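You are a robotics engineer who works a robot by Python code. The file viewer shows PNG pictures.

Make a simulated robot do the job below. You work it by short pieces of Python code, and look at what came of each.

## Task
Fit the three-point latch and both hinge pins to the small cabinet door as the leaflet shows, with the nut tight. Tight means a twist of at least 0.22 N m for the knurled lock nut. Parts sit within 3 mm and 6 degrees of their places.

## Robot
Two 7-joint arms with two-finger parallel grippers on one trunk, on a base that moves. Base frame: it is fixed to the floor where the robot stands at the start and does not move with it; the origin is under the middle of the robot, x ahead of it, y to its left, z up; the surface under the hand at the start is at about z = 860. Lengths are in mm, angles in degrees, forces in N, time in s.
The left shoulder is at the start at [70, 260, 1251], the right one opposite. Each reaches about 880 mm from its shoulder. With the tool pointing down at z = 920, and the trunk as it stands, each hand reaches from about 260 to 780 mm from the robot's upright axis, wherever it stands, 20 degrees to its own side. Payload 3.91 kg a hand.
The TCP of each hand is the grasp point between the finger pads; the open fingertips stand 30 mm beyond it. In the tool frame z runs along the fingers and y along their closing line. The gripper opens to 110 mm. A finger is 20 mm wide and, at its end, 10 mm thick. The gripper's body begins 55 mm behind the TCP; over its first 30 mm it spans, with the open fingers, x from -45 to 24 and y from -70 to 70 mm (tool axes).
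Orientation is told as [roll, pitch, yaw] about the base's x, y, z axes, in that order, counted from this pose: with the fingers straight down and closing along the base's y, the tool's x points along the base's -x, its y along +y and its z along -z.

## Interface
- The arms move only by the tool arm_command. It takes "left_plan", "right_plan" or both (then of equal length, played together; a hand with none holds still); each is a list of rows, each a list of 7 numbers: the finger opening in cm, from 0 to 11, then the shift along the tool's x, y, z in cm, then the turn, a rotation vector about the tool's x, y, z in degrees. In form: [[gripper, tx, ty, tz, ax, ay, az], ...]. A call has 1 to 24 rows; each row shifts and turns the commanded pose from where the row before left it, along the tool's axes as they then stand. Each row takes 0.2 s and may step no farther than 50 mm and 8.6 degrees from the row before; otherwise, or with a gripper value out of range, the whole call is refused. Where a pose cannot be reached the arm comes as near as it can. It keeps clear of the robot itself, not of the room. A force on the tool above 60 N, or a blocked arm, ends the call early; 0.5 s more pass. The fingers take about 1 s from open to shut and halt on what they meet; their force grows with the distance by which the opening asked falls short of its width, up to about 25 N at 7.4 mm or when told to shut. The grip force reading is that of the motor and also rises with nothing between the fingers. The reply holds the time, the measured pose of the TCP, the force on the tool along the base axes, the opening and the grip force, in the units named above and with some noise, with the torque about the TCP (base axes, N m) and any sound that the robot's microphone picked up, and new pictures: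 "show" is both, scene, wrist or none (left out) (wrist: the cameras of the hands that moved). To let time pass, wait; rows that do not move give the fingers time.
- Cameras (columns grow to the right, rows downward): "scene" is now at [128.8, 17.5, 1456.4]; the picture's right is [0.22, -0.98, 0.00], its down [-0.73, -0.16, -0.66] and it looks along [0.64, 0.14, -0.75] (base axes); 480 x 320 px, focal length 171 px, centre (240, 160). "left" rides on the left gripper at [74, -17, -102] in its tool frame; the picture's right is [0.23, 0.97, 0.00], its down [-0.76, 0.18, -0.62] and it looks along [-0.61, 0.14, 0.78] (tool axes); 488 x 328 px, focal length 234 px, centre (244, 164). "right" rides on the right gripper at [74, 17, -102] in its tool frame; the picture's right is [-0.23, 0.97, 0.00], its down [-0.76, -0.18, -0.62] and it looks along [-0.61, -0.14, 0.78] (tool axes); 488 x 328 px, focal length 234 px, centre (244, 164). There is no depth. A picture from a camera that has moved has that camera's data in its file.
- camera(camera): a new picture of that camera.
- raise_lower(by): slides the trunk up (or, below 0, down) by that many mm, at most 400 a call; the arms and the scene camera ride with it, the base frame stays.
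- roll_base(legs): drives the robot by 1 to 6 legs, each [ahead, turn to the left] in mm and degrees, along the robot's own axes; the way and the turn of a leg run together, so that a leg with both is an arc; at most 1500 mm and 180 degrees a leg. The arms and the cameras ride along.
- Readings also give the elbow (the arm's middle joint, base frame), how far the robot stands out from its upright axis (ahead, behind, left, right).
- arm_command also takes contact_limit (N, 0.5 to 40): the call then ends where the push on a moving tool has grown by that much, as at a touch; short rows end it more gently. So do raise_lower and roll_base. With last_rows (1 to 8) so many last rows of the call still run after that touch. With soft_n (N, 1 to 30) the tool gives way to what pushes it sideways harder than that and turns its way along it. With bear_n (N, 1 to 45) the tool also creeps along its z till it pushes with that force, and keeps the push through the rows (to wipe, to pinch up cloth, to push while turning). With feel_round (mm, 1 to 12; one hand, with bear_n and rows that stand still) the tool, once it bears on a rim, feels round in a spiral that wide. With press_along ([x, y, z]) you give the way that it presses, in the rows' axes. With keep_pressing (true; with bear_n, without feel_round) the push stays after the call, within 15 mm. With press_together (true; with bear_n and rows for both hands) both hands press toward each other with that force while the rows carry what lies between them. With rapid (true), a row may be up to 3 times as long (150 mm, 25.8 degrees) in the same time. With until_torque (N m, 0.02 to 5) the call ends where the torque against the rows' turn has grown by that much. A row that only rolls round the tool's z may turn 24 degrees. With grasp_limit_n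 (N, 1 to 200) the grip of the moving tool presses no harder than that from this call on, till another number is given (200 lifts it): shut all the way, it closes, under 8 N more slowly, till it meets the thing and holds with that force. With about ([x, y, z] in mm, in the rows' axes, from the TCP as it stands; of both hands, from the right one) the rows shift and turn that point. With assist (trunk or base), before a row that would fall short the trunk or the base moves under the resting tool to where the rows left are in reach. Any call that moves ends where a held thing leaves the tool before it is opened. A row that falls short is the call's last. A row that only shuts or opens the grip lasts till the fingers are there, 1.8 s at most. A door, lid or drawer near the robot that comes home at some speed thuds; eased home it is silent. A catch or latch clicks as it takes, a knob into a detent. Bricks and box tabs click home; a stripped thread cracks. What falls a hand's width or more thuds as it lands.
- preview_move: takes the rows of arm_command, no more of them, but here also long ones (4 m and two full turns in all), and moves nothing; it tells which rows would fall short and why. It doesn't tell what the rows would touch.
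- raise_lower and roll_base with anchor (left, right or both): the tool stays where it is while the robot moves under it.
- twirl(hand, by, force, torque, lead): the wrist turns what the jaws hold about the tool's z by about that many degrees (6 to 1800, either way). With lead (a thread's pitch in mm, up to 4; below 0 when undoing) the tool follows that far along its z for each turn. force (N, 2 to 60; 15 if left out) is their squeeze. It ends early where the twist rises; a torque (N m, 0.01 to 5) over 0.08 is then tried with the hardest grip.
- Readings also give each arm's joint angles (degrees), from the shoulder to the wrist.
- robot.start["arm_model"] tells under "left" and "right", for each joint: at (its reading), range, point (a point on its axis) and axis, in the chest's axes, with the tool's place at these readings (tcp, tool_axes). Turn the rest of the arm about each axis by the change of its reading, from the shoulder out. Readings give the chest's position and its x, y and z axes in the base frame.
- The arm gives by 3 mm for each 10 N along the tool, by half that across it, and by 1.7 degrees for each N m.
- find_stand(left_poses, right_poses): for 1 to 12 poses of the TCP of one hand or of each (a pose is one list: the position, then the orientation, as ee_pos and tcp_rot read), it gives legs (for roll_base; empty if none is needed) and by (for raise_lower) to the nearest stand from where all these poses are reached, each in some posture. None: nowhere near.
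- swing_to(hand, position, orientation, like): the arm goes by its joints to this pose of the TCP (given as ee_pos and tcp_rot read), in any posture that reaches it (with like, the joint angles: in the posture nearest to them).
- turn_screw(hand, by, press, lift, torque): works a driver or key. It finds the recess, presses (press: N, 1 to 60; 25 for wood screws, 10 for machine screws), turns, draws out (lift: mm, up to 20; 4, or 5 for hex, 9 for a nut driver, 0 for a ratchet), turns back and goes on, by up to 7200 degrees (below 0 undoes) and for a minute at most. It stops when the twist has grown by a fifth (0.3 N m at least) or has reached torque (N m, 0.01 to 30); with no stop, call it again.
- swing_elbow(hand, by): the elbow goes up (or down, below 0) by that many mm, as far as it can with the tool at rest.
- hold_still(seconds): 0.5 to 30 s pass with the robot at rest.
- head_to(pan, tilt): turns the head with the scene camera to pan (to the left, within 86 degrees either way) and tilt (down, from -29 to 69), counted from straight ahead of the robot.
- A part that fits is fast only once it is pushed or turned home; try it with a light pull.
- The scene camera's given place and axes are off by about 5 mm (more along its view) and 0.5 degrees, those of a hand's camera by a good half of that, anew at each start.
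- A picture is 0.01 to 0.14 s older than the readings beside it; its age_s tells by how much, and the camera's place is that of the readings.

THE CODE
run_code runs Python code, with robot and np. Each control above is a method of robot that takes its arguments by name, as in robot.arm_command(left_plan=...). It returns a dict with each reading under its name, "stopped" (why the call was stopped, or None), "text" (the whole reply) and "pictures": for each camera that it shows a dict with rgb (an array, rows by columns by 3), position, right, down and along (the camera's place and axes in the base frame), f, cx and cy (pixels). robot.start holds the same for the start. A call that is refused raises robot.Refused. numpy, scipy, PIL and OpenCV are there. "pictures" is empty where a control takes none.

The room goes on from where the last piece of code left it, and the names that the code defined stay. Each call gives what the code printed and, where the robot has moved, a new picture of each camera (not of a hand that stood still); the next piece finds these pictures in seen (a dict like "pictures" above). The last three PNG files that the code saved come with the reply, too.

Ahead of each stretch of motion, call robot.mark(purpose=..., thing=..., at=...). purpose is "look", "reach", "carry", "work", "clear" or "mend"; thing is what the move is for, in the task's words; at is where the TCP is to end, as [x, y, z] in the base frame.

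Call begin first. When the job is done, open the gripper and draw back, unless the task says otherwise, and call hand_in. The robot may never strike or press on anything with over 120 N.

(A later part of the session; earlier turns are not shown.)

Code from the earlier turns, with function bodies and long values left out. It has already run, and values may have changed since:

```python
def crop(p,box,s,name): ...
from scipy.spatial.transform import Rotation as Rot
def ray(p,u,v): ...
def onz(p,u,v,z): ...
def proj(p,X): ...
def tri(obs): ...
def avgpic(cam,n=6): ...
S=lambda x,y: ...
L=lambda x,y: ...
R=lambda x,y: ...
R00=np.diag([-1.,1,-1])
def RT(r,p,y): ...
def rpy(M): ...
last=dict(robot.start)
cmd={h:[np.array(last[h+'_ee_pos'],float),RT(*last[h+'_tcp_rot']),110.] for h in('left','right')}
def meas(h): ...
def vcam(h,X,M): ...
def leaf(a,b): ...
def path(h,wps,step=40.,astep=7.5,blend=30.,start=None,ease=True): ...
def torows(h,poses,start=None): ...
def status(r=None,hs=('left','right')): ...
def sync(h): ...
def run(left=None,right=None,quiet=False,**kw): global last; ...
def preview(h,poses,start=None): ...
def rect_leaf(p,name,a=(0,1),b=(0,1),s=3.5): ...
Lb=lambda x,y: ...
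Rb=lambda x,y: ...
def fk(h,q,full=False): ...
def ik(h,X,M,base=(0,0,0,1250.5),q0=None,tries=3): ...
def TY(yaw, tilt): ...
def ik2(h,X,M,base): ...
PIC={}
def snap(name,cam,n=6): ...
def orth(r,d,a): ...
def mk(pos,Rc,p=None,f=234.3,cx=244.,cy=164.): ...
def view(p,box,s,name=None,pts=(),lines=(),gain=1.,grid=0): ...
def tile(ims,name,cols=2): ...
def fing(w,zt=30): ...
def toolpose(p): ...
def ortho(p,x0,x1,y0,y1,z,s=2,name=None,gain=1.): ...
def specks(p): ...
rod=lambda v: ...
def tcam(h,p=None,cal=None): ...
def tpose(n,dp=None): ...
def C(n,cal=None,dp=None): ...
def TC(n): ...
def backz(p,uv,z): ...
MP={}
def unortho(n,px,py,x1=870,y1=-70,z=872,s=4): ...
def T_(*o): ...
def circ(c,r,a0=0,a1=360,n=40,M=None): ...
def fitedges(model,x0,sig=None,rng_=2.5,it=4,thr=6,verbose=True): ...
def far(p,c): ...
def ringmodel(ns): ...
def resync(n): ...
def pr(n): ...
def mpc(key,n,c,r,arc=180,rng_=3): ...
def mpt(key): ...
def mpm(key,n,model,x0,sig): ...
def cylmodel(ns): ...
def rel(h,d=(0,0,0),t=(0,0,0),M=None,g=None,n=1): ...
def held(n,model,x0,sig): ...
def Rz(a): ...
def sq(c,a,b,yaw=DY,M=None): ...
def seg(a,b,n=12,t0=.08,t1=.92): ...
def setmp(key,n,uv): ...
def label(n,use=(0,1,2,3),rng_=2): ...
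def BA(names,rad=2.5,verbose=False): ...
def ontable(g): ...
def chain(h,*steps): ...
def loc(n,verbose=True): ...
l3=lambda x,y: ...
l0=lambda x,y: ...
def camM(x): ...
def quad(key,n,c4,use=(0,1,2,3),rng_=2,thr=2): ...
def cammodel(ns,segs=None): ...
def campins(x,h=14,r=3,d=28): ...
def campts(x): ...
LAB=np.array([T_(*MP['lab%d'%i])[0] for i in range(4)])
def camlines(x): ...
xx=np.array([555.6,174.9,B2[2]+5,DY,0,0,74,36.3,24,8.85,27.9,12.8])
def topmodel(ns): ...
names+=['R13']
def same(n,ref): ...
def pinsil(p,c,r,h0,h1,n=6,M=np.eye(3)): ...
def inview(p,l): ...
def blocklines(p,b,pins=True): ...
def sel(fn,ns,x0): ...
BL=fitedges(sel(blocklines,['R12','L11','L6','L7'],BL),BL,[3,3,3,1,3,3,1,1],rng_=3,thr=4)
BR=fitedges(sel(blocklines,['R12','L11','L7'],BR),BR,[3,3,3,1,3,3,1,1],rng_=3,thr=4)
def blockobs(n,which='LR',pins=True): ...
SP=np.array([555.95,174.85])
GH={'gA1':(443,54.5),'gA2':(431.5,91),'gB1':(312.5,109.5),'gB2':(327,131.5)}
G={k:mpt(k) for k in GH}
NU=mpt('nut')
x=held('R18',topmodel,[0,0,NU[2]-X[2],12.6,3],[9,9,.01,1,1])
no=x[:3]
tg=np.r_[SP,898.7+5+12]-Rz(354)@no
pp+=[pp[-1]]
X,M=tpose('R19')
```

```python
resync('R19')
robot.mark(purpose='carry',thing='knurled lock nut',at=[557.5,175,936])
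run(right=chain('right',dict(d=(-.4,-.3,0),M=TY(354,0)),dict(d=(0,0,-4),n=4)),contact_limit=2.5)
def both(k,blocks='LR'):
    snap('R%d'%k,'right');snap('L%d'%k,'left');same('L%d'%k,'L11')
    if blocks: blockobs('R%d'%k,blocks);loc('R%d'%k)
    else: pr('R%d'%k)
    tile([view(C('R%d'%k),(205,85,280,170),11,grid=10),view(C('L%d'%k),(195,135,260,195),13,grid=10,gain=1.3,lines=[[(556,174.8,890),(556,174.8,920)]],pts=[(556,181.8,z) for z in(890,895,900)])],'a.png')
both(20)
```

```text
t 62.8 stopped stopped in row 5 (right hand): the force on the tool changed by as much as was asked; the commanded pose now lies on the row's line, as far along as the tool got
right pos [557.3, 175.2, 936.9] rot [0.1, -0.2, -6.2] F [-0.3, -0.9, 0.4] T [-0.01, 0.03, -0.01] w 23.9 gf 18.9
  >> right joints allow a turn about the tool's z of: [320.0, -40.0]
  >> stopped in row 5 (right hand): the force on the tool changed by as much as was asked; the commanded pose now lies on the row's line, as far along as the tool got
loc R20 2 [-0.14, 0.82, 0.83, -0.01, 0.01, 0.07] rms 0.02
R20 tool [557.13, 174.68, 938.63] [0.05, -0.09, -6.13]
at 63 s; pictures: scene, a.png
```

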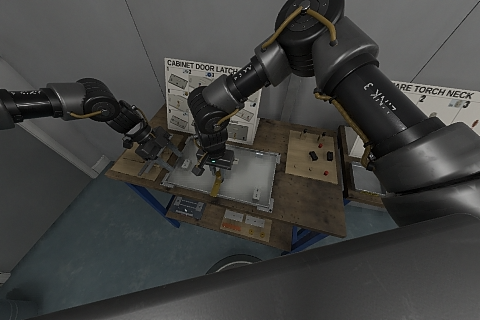

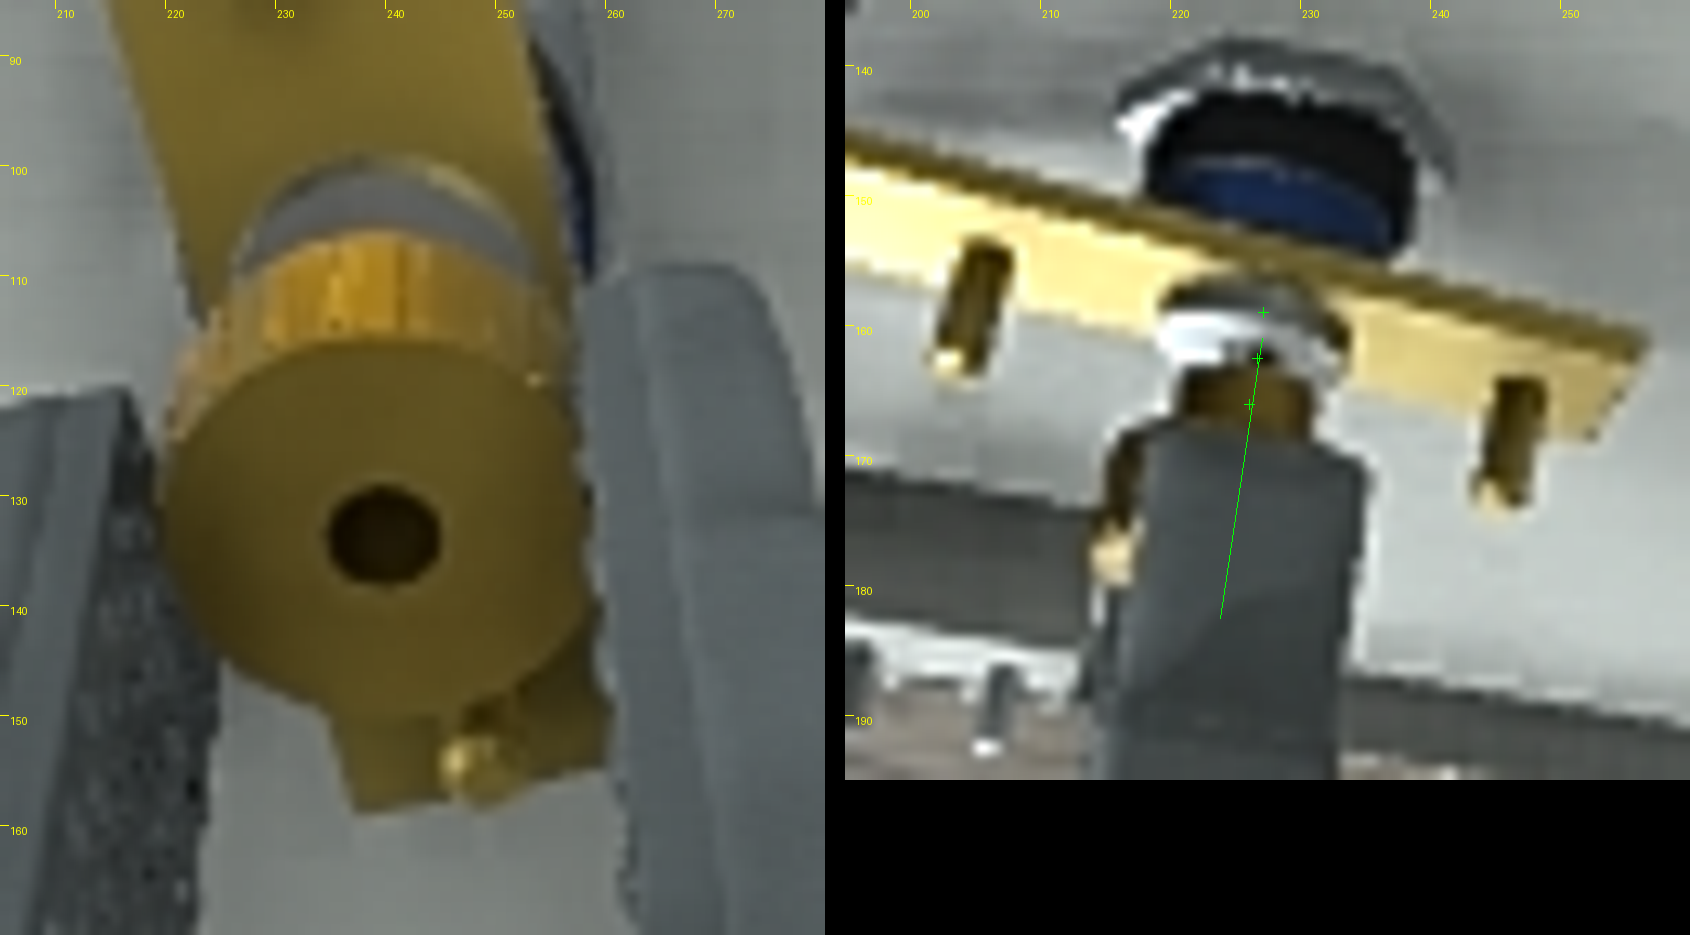

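```python
robot.mark(purpose='work',thing='knurled lock nut',at=[556,175,934])
r=robot.arm_command(right_plan=[[0,0,0,0,0,0,18]]*15,about=[1.3,0,0],bear_n=3,until_torque=0.15);last.update(r);status(r,['right']);sync('right')
both(21,'')
label('R21',rng_=4);loc('R21')
```

```text
t 66.3 stopped None
right pos [557.6, 174.2, 936.0] rot [-0.2, -0.3, 83.9] F [3.3, -1.4, 1.1] T [-0.06, -0.02, 0.05] w 22.6 gf 15.1
  >> right joints allow a turn about the tool's z of: [50.0, -310.0]
R21 tool [556.57, 175.4, 938.34] [-0.3, -0.27, 83.98]
loc R21 4 [-0.87, -0.31, -0.42, -0.0, 0.03, 0.01] rms 0.05
R21 tool [555.7, 175.09, 937.93] [-0.27, -0.26, 83.99]
at 66 s; pictures: scene, right, a.png
```

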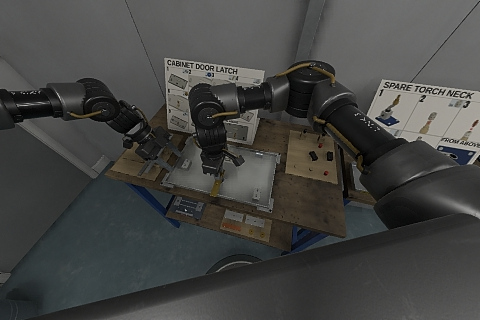

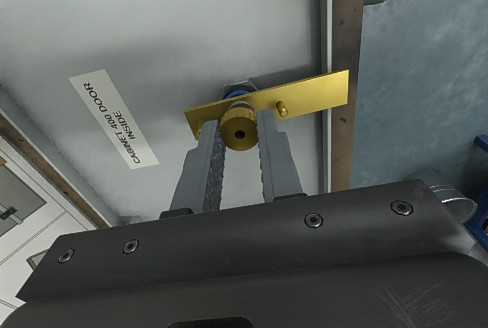

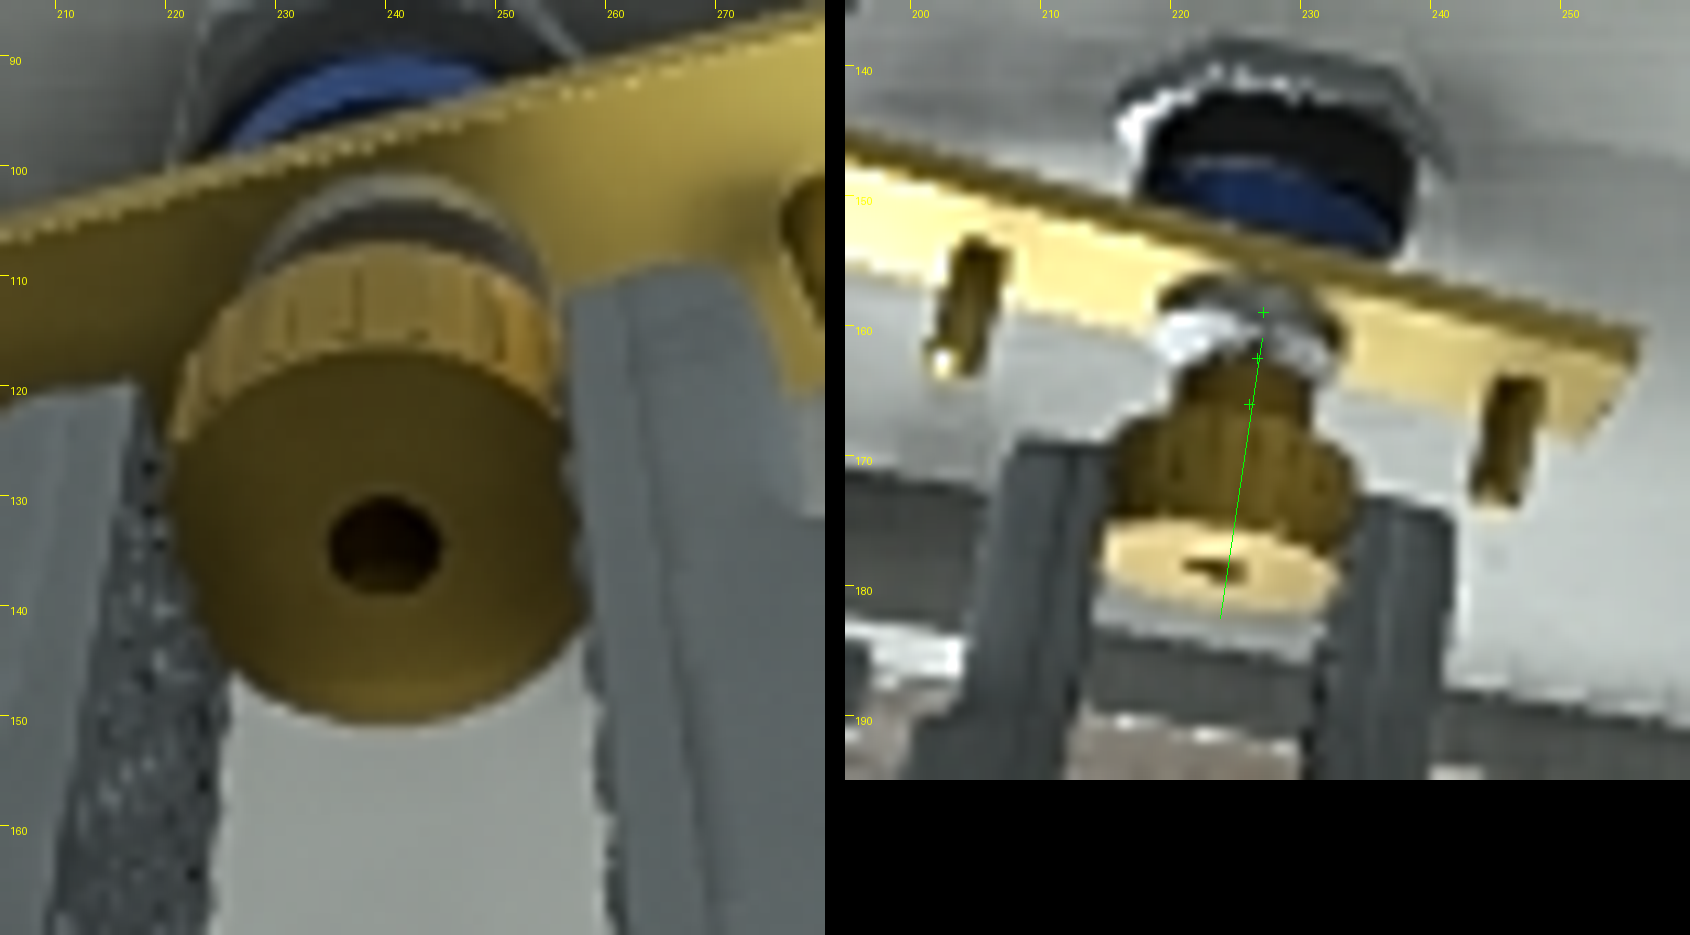

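```python
resync('R21')
run(right=rel('right',d=(.6,-.5,0.2),M=TY(84,0)))
r=robot.twirl(hand='right',by=720,force=15,torque=0.33,lead=1.0);last.update(r);status(r,['right']);sync('right')
both(22,'')
```

```text
t 66.9 stopped None
right pos [557.8, 174.3, 935.9] rot [0.0, 0.0, 83.8] F [1.3, -0.5, 0.5] T [0.02, -0.1, -0.01] w 22.5 gf 15.3
  >> right joints allow a turn about the tool's z of: [50.0, -310.0]
t 95.9 stopped None
right pos [556.3, 174.4, 933.5] rot [-0.1, -0.4, 83.8] F [0.9, 0.0, 0.0] T [-0.02, 0.02, -0.04] w 35.5 gf 0.0
  >> left_mean force: [-0.36, -0.12, -0.15]
  >> right_mean force: [-0.18, 0.6, 0.1]
  >> fingers rolled: 720.0
  >> strokes: 5
R22 tool [555.25, 175.01, 936.04] [-0.06, -0.4, 83.84]
at 96 s; pictures: scene, right, a.png
```

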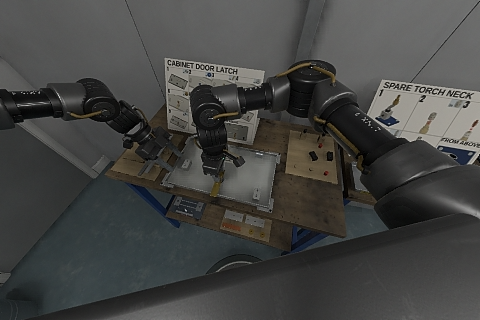

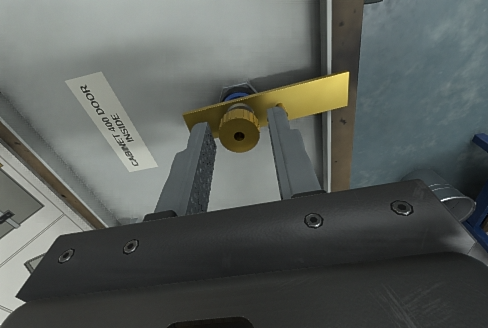

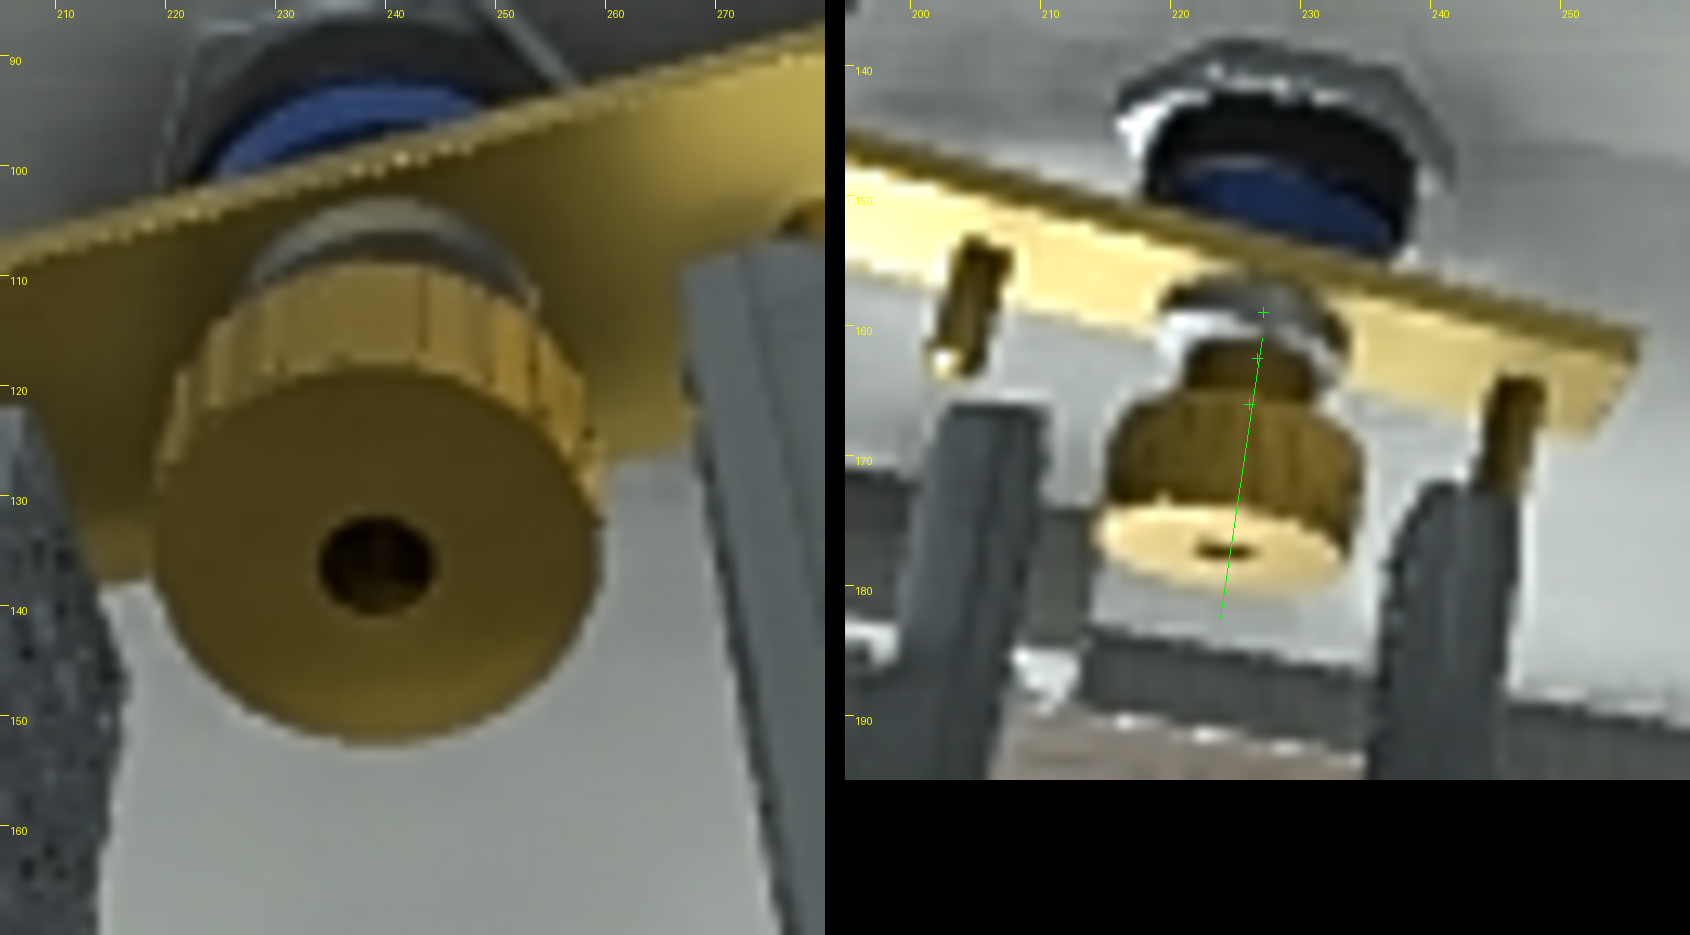

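```python
label('R22',rng_=4);loc('R22');resync('R22')
X,M=tpose('R22');d=np.r_[SP-(X+M@[0,0,27])[:2],0];print(d)
run(right=rel('right',d=np.r_[SP-X[:2],0]+[0,-.4,0],M=TY(84,0),g=35.5),quiet=True)
r=robot.twirl(hand='right',by=1200,force=15,torque=0.33,lead=1.0);last.update(r);status(r,['right']);sync('right')
both(23,'')
```

```text
loc R22 4 [-0.16, -0.21, -1.1, 0.01, 0.01, -0.01] rms 0.04
R22 tool [555.08, 174.81, 934.94] [-0.04, -0.41, 83.83]
[ 0.8 -0.1  0. ]
t 142.7 stopped the twist at the wrist rose to the torque asked for
right pos [557.0, 176.6, 931.3] rot [0.4, -0.6, -178.3] F [-0.4, -1.2, -0.6] T [0.01, 0.02, 0.0] w 35.5 gf 0.0
  >> left_mean force: [-0.19, -0.17, 0.2]
  >> right_mean force: [-0.02, -0.36, 0.17]
  >> fingers rolled: 856.0
  >> strokes: 8
R23 tool [556.43, 175.15, 933.3] [0.49, -0.57, -178.27]
at 143 s; pictures: scene, right, a.png
```

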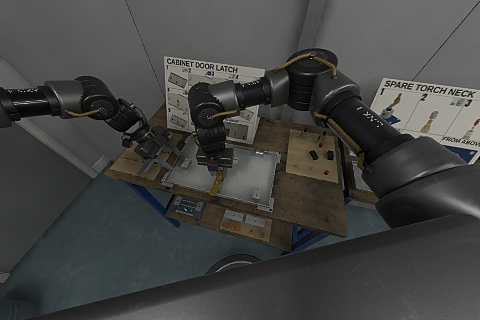

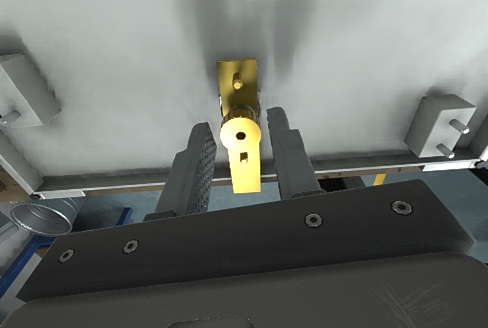

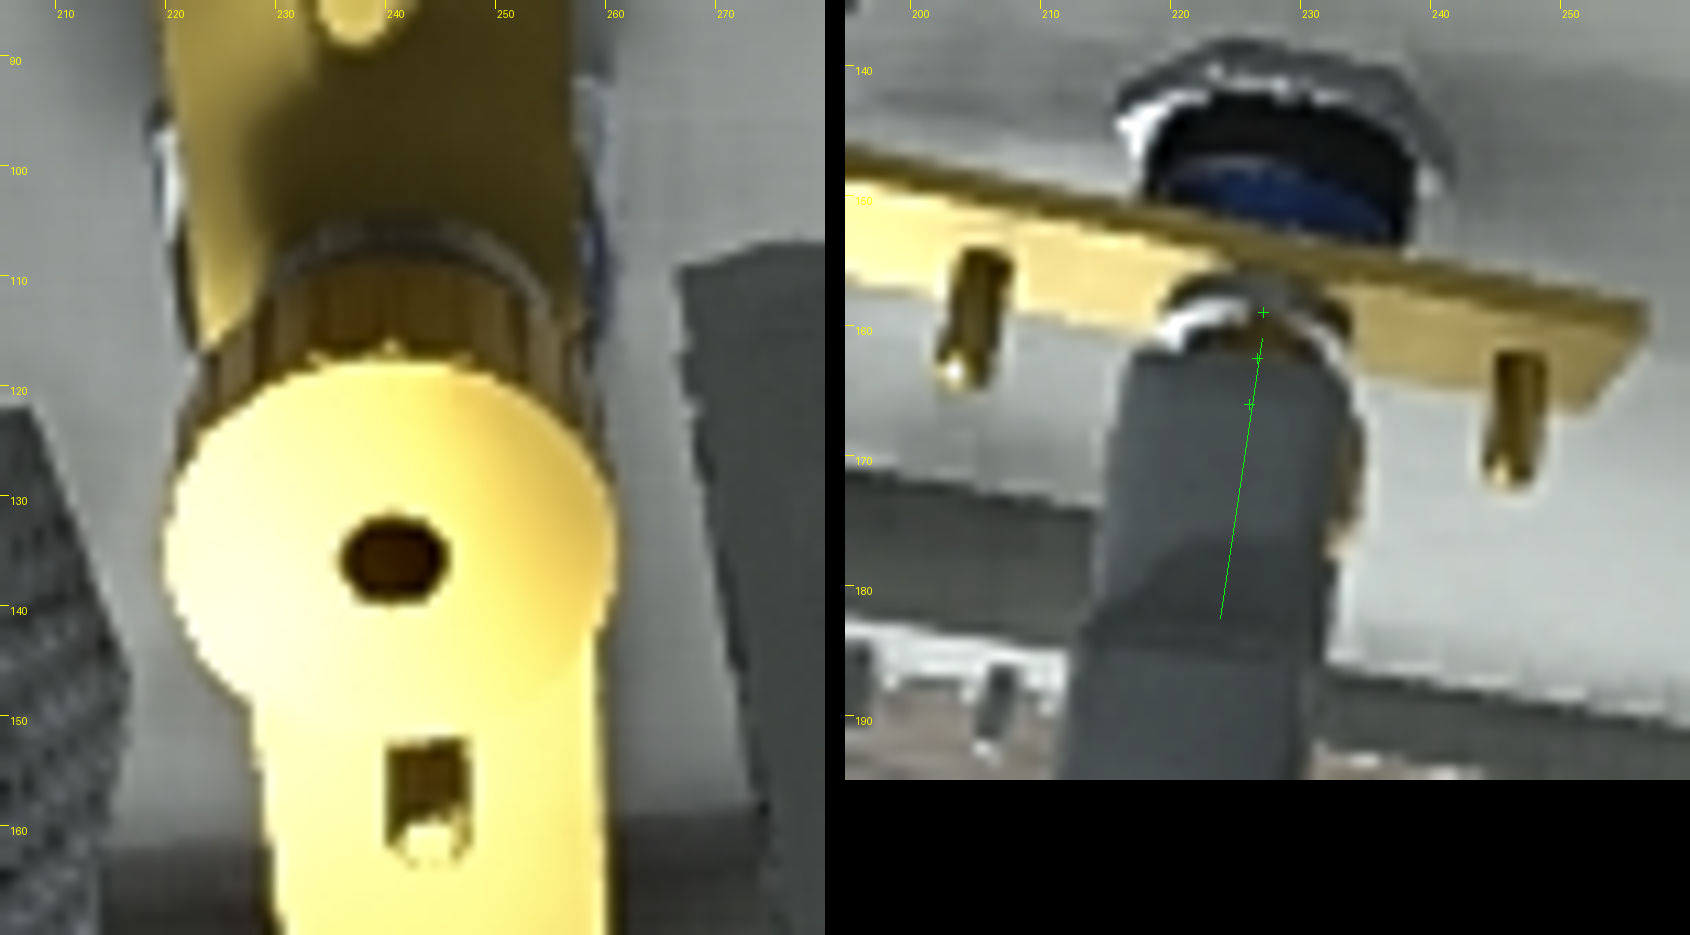

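```python
blockobs('R23');names.append('R23');BA(names,2.5);pr('R23');BL[:3]=mpt('blkL');BR[:3]=mpt('blkR')
def camside(p,x):
    M=Rz(x[2]);c=np.array([x[0],x[1],887.2]);T=lambda P:c+np.array(P,float)@M.T;w=x[3]/2;cl=M.T@(p['position']-c)
    zr=-5 if cl[1]<-w else 0;zl=-5 if cl[1]>w else 0;o=[]
    for u0,u1 in((-70,-35),(18,34)):o+=[(p,T(seg([u0,-w,zr],[u1,-w,zr],14,0,1))),(p,T(seg([u0,w,zl],[u1,w,zl],14,0,1)))]
    o+=[(p,T(seg([-74,-w,0],[-74,w,0]))),(p,T(seg([36,-w,-5],[36,w,-5])))]
    return o
x=fitedges(lambda x:camside(C('R23'),x),[556,174.8,-9.5,24],[3,3,9,.3],rng_=4,it=5);CAMP=x
view(C('R23'),(200,50,280,200),8,'a.png',lines=[l for p,l in camside(C('R23'),x)]+[circ(np.r_[x[:2],900]+Rz(x[2])@[s*28,0,0],2) for s in(-1,1)])
```

```text
BA tracks 73 med 0.04 fing 0.58 man 0.07 {'left': [-1.81, -0.77, 2.0, -0.18, -0.02, 0.03], 'right': [-0.09, 1.41, 1.36, -0.08, 0.35, 0.05], 'z0': 861.22, 'g': [1.26, 9.52, 30.59]}
R23 tool [556.07, 174.93, 933.23] [0.4, -0.58, -178.28]
blkL [599.85, 320.86, 886.71] [0.1, 0.1, 0.1, 0.1, 0.1, 0.2, 0.1, 0.1, 0.1, 0.0, 0.0, 0.1]
blkR [511.86, 28.87, 887.6] [0.1, 0.1, 0.2, 0.1, 0.2, 0.1, 0.0, 0.0, 0.1]
fit [555.43, 174.32, -7.51, 23.91] n 79 / 80 med px 0.2
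at 143 s; pictures: a.png
```

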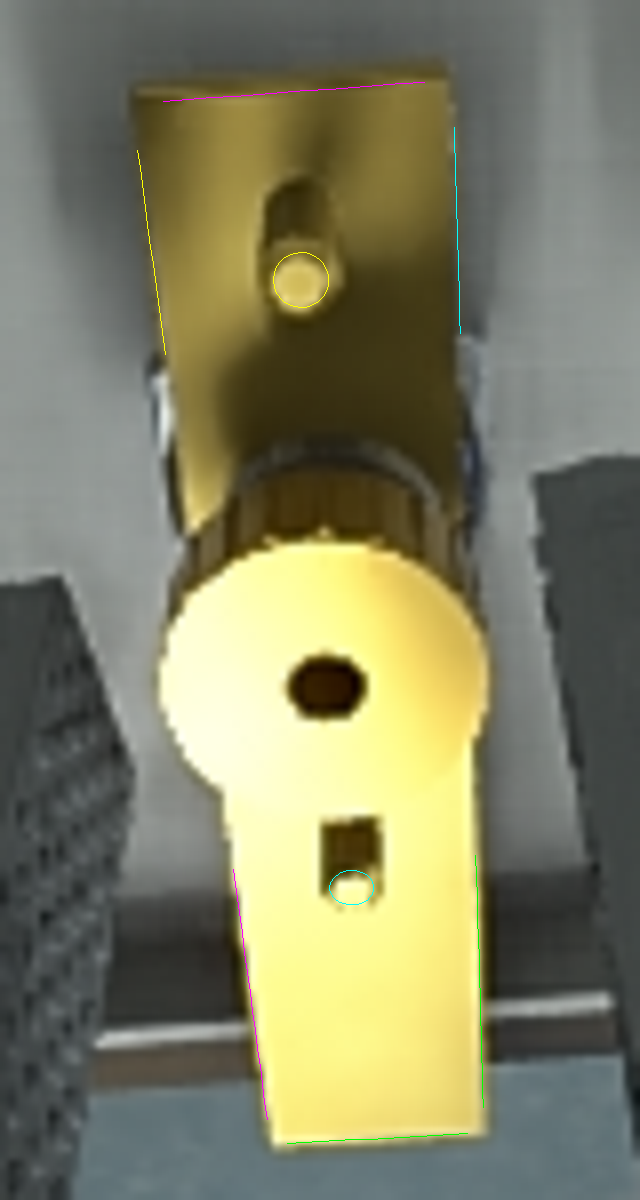

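```python
ra=T_(*MP['rodAh'])[0];print(ra)
for n,uv,z in(('L4',(52,118),884.5),('L4',(74,129.3),884.5),('L4',(76.5,0),884.5),('L4',(111.5,0),884.5),('L0',(290+697/7,10+259/7),884.5),('L0',(290+745/7,10+275/7),884.5),
  ('L4',(104.7,118.7),874.5),('L4',(123,128.5),874.5),('L4',(152.7,0),874.5),('L4',(186.5,0),874.5),('L0',(290+812/7,10+275/7),874.5)):
    print(n,onz(C(n),*uv,z))
tile([ortho(C('L0'),510,770,400,540,874.5,4,gain=1.5),ortho(C('L3'),510,770,400,540,874.5,4,gain=1.5),ortho(C('L3'),510,770,400,540,884.5,4,gain=1.5)],'a.png',3)
```

```text
[740.5 441.4 884.1]
L4 [747.9 433.7 884.5]
L4 [749.8 447.7 884.5]
L4 [664.1 442.5 884.5]
L4 [655.1 457.1 884.5]
L0 [536.7 455.3 884.5]
L0 [537.2 468.  884.5]
L4 [737.7 461.9 874.5]
L4 [739.1 475.2 874.5]
L4 [647.9 471.5 874.5]
L4 [638.8 486.2 874.5]
L0 [534.4 489.6 874.5]
at 143 s; pictures: a.png
```

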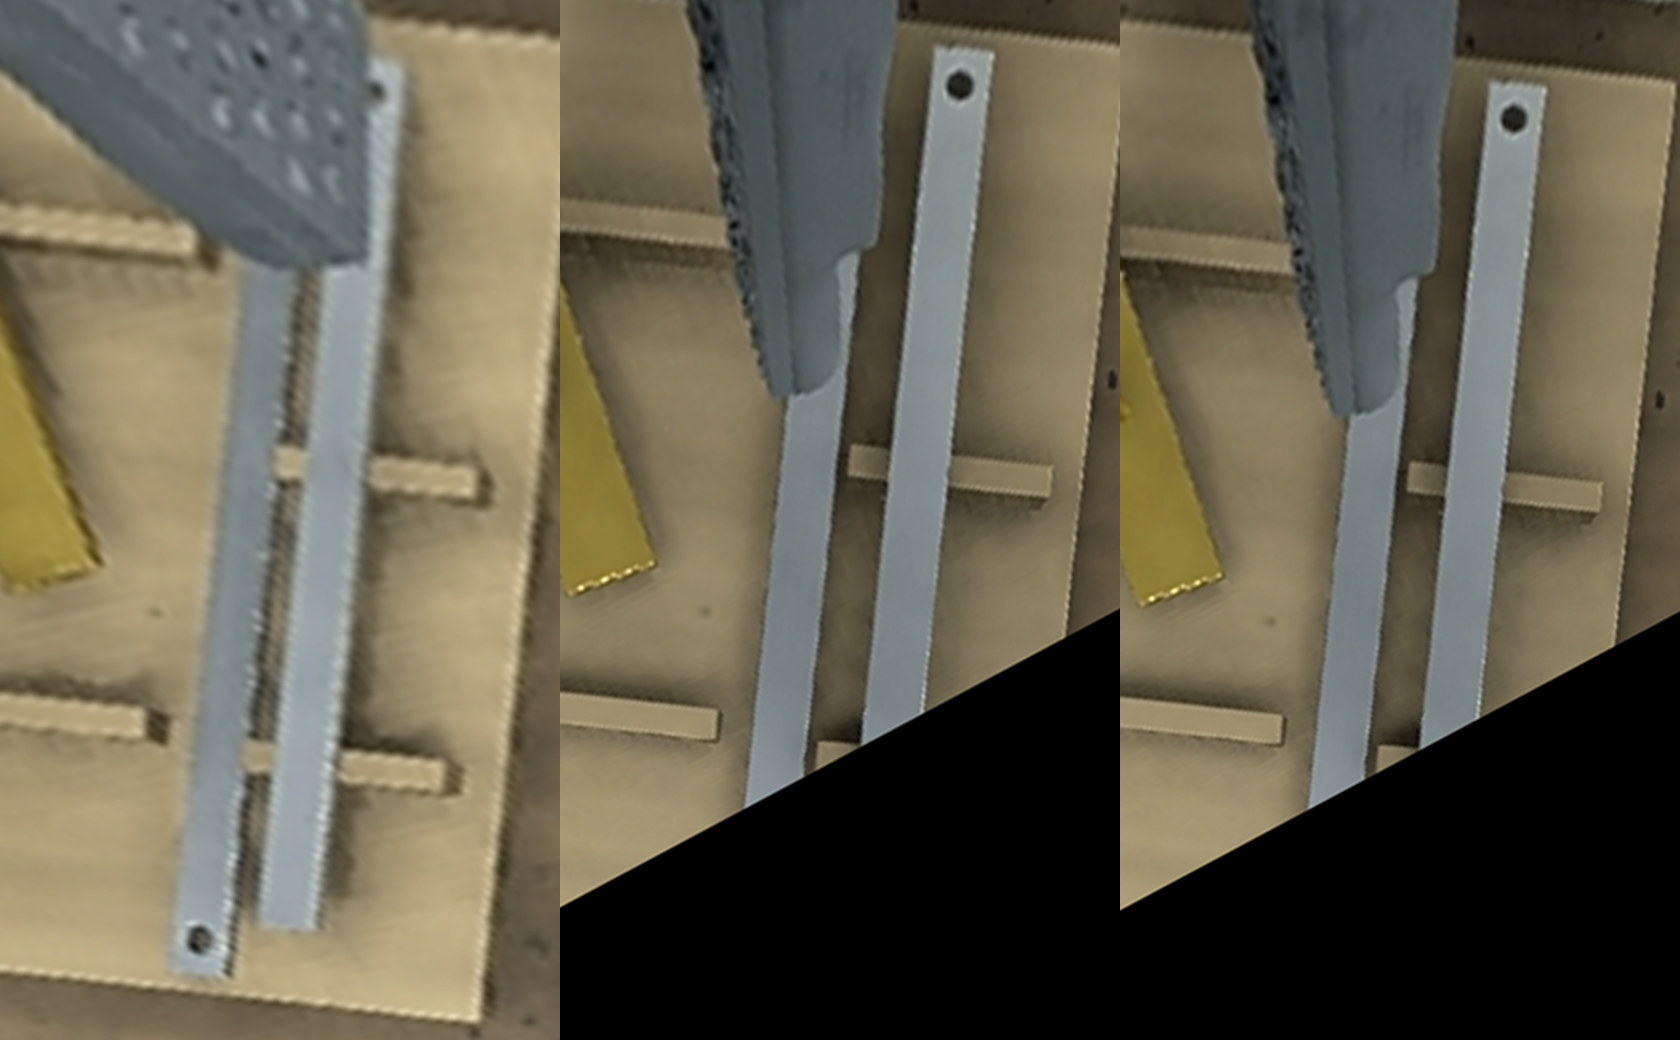

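```python
resync('R23');resync('L11')
CA=mpt('capA')
ga=np.array([684.8,447.2,908])
robot.mark(purpose='reach',thing='first rod',at=ga.tolist())
pl=path('left',[([660,430,985],TY(-170,-5),26),(ga+[0,0,45],TY(-185.9,0)),(ga+[0,0,16],None)]);pl+=[pl[-1]]
prr=path('right',[(cmd['right'][0]+[0,0,45],None),([CA[0],CA[1],975],TY(174,0),28),([CA[0],CA[1],935],None)]);prr+=[prr[-1]]
run(left=pl,right=prr)
snap('R24','right');snap('L24','left');names+=['R24','L24']
mpc('rodAh','L24',ra,3.4,rng_=4);mpm('capA','R24',cylmodel,[*CA,7,15],[9,9,.01,9,9])
for k in('peg1','peg2'): print(proj(C('R24'),T_(*MP[k])[0]))
BA(names,3);pr('L24');pr('R24');ra=mpt('rodAh')
view(C('L24'),(100,0,400,205),5,'a.png',gain=1.3,grid=10,pts=[ra])
```

```text
capA [643.54, -233.3, 884.57] [0.1, 0.1, 0.0]
t 146.3 stopped None
left pos [684.5, 447.5, 921.7] rot [-0.2, -0.4, 174.3] F [-0.3, -0.4, 0.2] T [0.0, 0.04, 0.0] w 26.4 gf 0.0
right pos [647.1, -232.6, 931.8] rot [0.0, -0.2, 174.1] F [-0.6, -0.5, 0.6] T [0.01, 0.01, -0.04] w 29.7 gf 0.0
  >> left joints allow a turn about the tool's z of: [110.0, -260.0]
  >> right joints allow a turn about the tool's z of: [180.0, -160.0]
fit [741.39, 442.02, 3.61] n 30 / 30 med px 0.1
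fit [642.08, -232.62, 884.57, 7.04, 14.55] n 40 / 40 med px 0.11
[ 96.1 135.2]
[167.5 119.9]
BA tracks 76 med 0.04 fing 0.59 man 0.06 {'left': [-1.9, -0.84, 2.09, -0.19, 0.01, 0.06], 'right': [-0.12, 1.43, 1.4, -0.07, 0.34, 0.06], 'z0': 861.2, 'g': [1.24, 9.51, 30.57]}
L24 tool [682.85, 447.51, 921.86] [-0.2, -0.31, 174.27]
R24 tool [646.26, -233.95, 933.62] [-0.1, -0.15, 174.21]
rodAh [740.63, 441.49, 884.16] [0.0, 0.1, 0.1, 0.0]
at 146 s; pictures: scene, right, left, a.png
```

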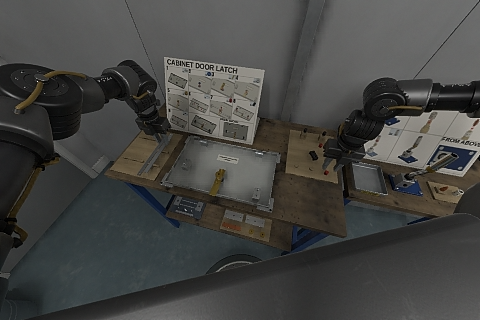

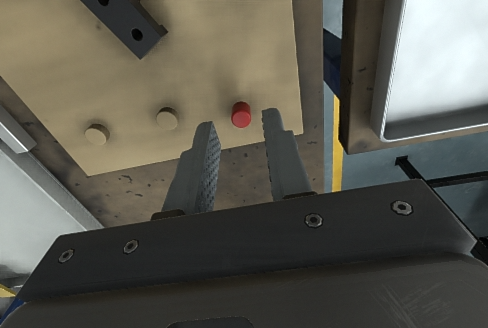

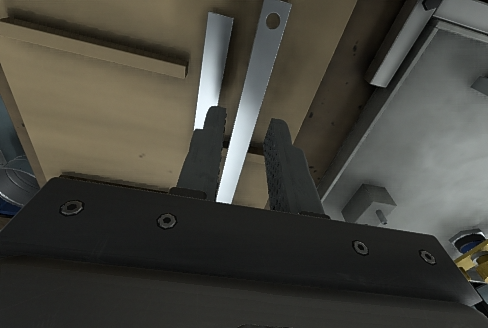

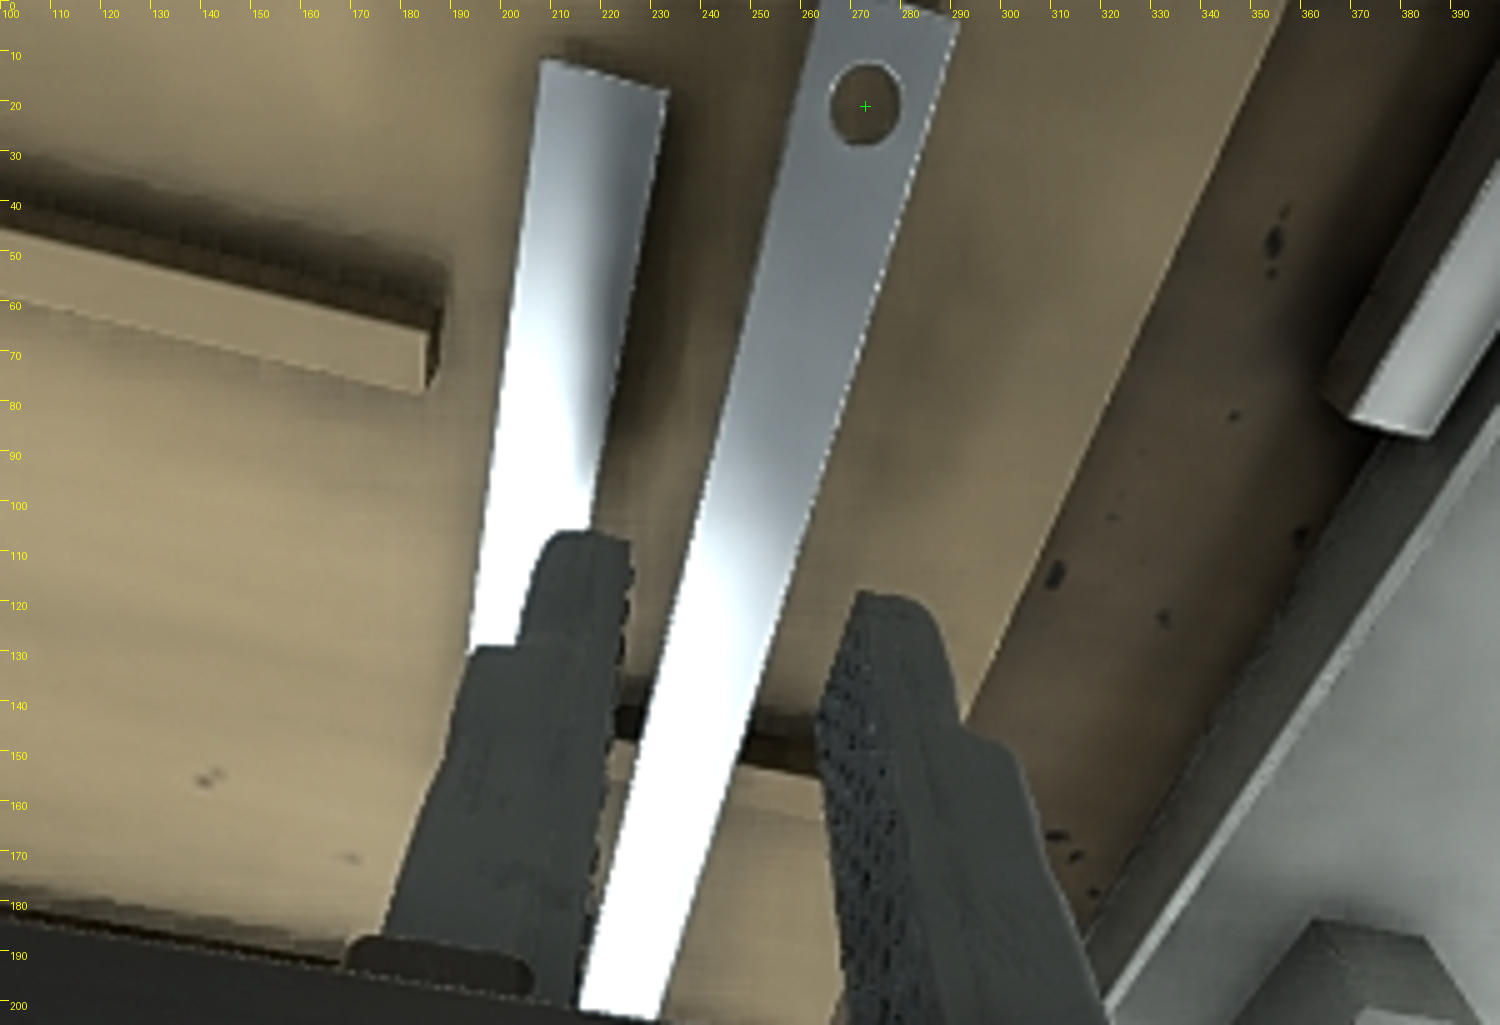

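```python
def rodlines(p,x,spans=((6,45),(72,105))):
    # x: hole centre on top face, yaw (hole -> tail), pitch(+ = tail down), width, hole r
    M=Rot.from_euler('yz',[x[4],x[3]],degrees=True).as_matrix();T=lambda P:x[:3]+np.array(P,float)@M.T;w=x[5]/2
    o=[(p,circ(x[:3],x[6],0,350,30,M=M))]
    for a,b in spans:o+=[(p,T(seg([a,s*w,0],[b,s*w,0],20,0,1))) for s in(-1,1)]
    return o
x=fitedges(lambda x:rodlines(C('L24'),x),[*ra,174.1,0,14,3.5],[3,3,.01,3,.01,2,1],rng_=2.5)
resync('L24')
ga=x[:3]+Rz(x[3])@[58,0,24]
run(left=rel('left',d=ga-cmd['left'][0],M=TY(x[3],0),n=2)+[(ga,TY(x[3],0),26)],quiet=True)
run(left=rel('left',g=0),grasp_limit_n=200)
snap('L25','left');names.append('L25');BA(names,3);pr('L25')
x=fitedges(lambda x:rodlines(C('L25'),x,((6,40),)),x,[3,3,.01,3,.01,2,1],rng_=3.5)
X,M=tpose('L25');print(M.T@(x[:3]-X))
view(C('L25'),(180,0,320,205),6,'a.png',gain=1.3,grid=10,lines=[l for p,l in rodlines(C('L25'),x)])
```

```text
fit [740.62, 441.44, 884.16, 173.92, 0.0, 13.65, 3.59] n 110 / 110 med px 0.1
t 147.8 stopped None
left pos [685.2, 449.2, 908.7] rot [0.1, 0.2, 173.8] F [0.3, 0.3, 0.3] T [0.02, -0.01, 0.01] w 13.0 gf 25.3
  >> left_mean force: [0.34, 0.12, 0.11]
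  >> right_mean force: [0.12, -0.06, -0.01]
  >> left joints allow a turn about the tool's z of: [110.0, -280.0]
BA tracks 79 med 0.04 fing 0.6 man 0.06 {'left': [-1.85, -0.87, 2.0, -0.2, 0.04, 0.07], 'right': [-0.09, 1.39, 1.38, -0.08, 0.35, 0.06], 'z0': 861.18, 'g': [1.25, 9.52, 30.56]}
L25 tool [683.09, 448.07, 908.07] [0.08, 0.33, 173.78]
fit [740.71, 442.46, 884.16, 173.94, 0.0, 13.95, 3.53] n 70 / 70 med px 0.18
[57.7 -0.7 24.2]
at 148 s; pictures: scene, left, a.png
```

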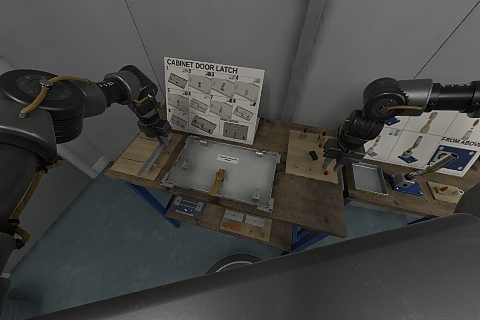

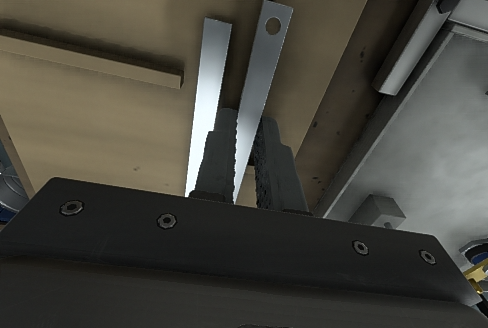

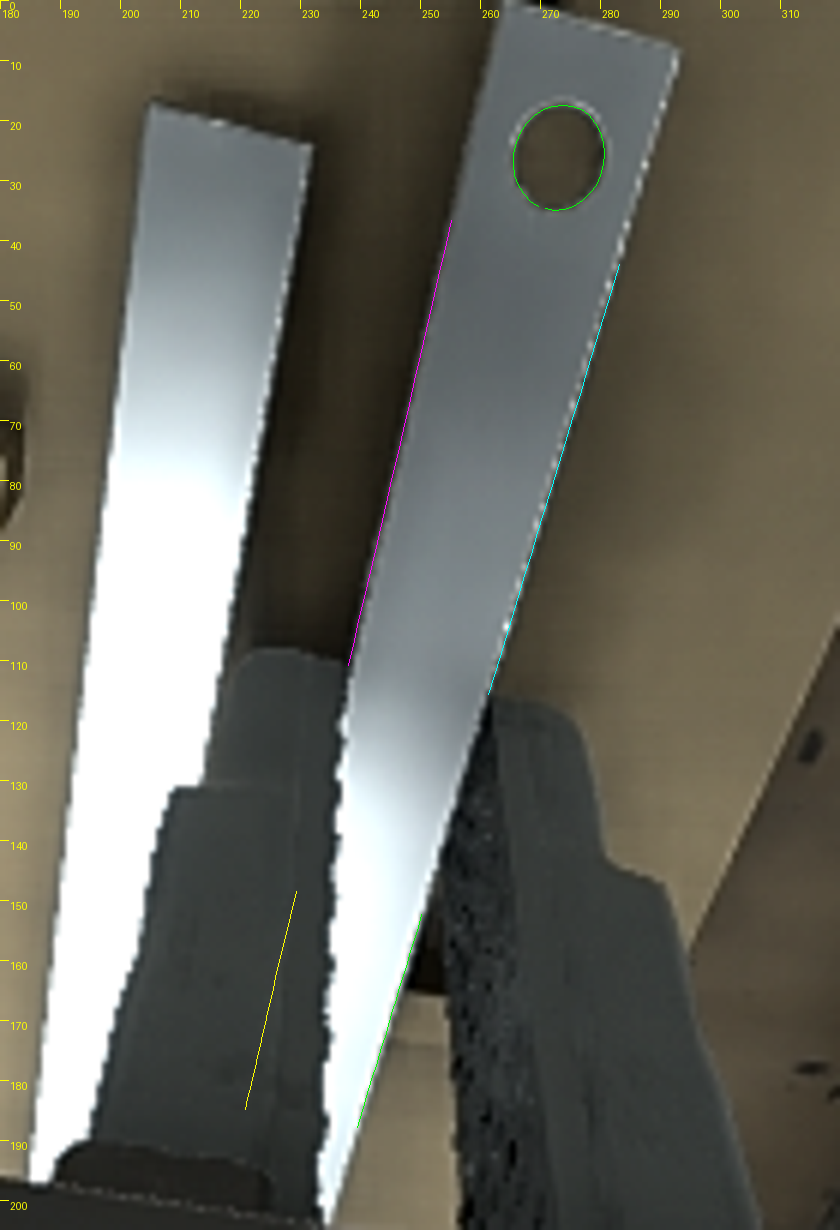

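```python
rh_t=M.T@(x[:3]-X)
resync('L25')
PF=CAMP[:2]+Rz(CAMP[2])[:2,0]*28;PN=CAMP[:2]-Rz(CAMP[2])[:2,0]*28
yl=np.degrees(np.arctan2(*(BL[:2]-PF)[::-1]));yr=np.degrees(np.arctan2(*(BR[:2]-PN)[::-1]));print(PF,PN,yl,yr)
Mt=TY(yl-.15,0);tg=np.r_[PF,917]-Mt@rh_t
robot.mark(purpose='carry',thing='first rod',at=tg.tolist())
pl=path('left',[(cmd['left'][0]+[0,0,55],None),(tg+[0,0,28],Mt),(tg,None)],step=30,astep=6.5);pl+=[pl[-1]]
run(left=pl)
snap('L26','left');snap('S26','scene');names.append('L26');label('L26',rng_=4);BA(names,3);pr('L26')
X,M=tpose('L26');x=fitedges(lambda x:rodlines(C('L26'),x,((6,40),)),[*(X+M@rh_t),yl,0,13.95,3.53],[3,3,5,3,5,.01,.01],rng_=3.5);print(M.T@(x[:3]-X))
view(C('L26'),(60,0,400,205),4.5,'a.png',gain=1.3,grid=10,lines=[l for p,l in rodlines(C('L26'),x)]+[np.r_[LAB,LAB[:1]]])
view(PIC['S26'],(160,140,280,220),10,'b.png',gain=1.5)
```

```text
[583.2 170.7] [527.7 178. ] 83.66690696431405 -96.05235439397617
t 152.2 stopped None
left pos [590.4, 230.4, 941.9] rot [0.1, 0.0, 83.9] F [0.1, 0.1, -0.7] T [-0.03, -0.02, -0.02] w 13.0 gf 24.8
  >> left joints allow a turn about the tool's z of: [70.0, -290.0]
BA tracks 81 med 0.05 fing 0.6 man 0.59 {'left': [-1.66, -0.83, 2.09, -0.26, 0.01, 0.07], 'right': [-0.05, 1.4, 1.47, -0.1, 0.35, 0.06], 'z0': 861.19, 'g': [1.26, 9.52, 30.61]}
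L26 tool [590.27, 230.19, 941.26] [0.05, -0.0, 83.83]
fit [584.78, 172.41, 918.25, 83.62, 0.56, 13.95, 3.54] n 66 / 70 med px 0.18
[58.  -0.8 23. ]
at 152 s; pictures: scene, left, a.png, b.png
```

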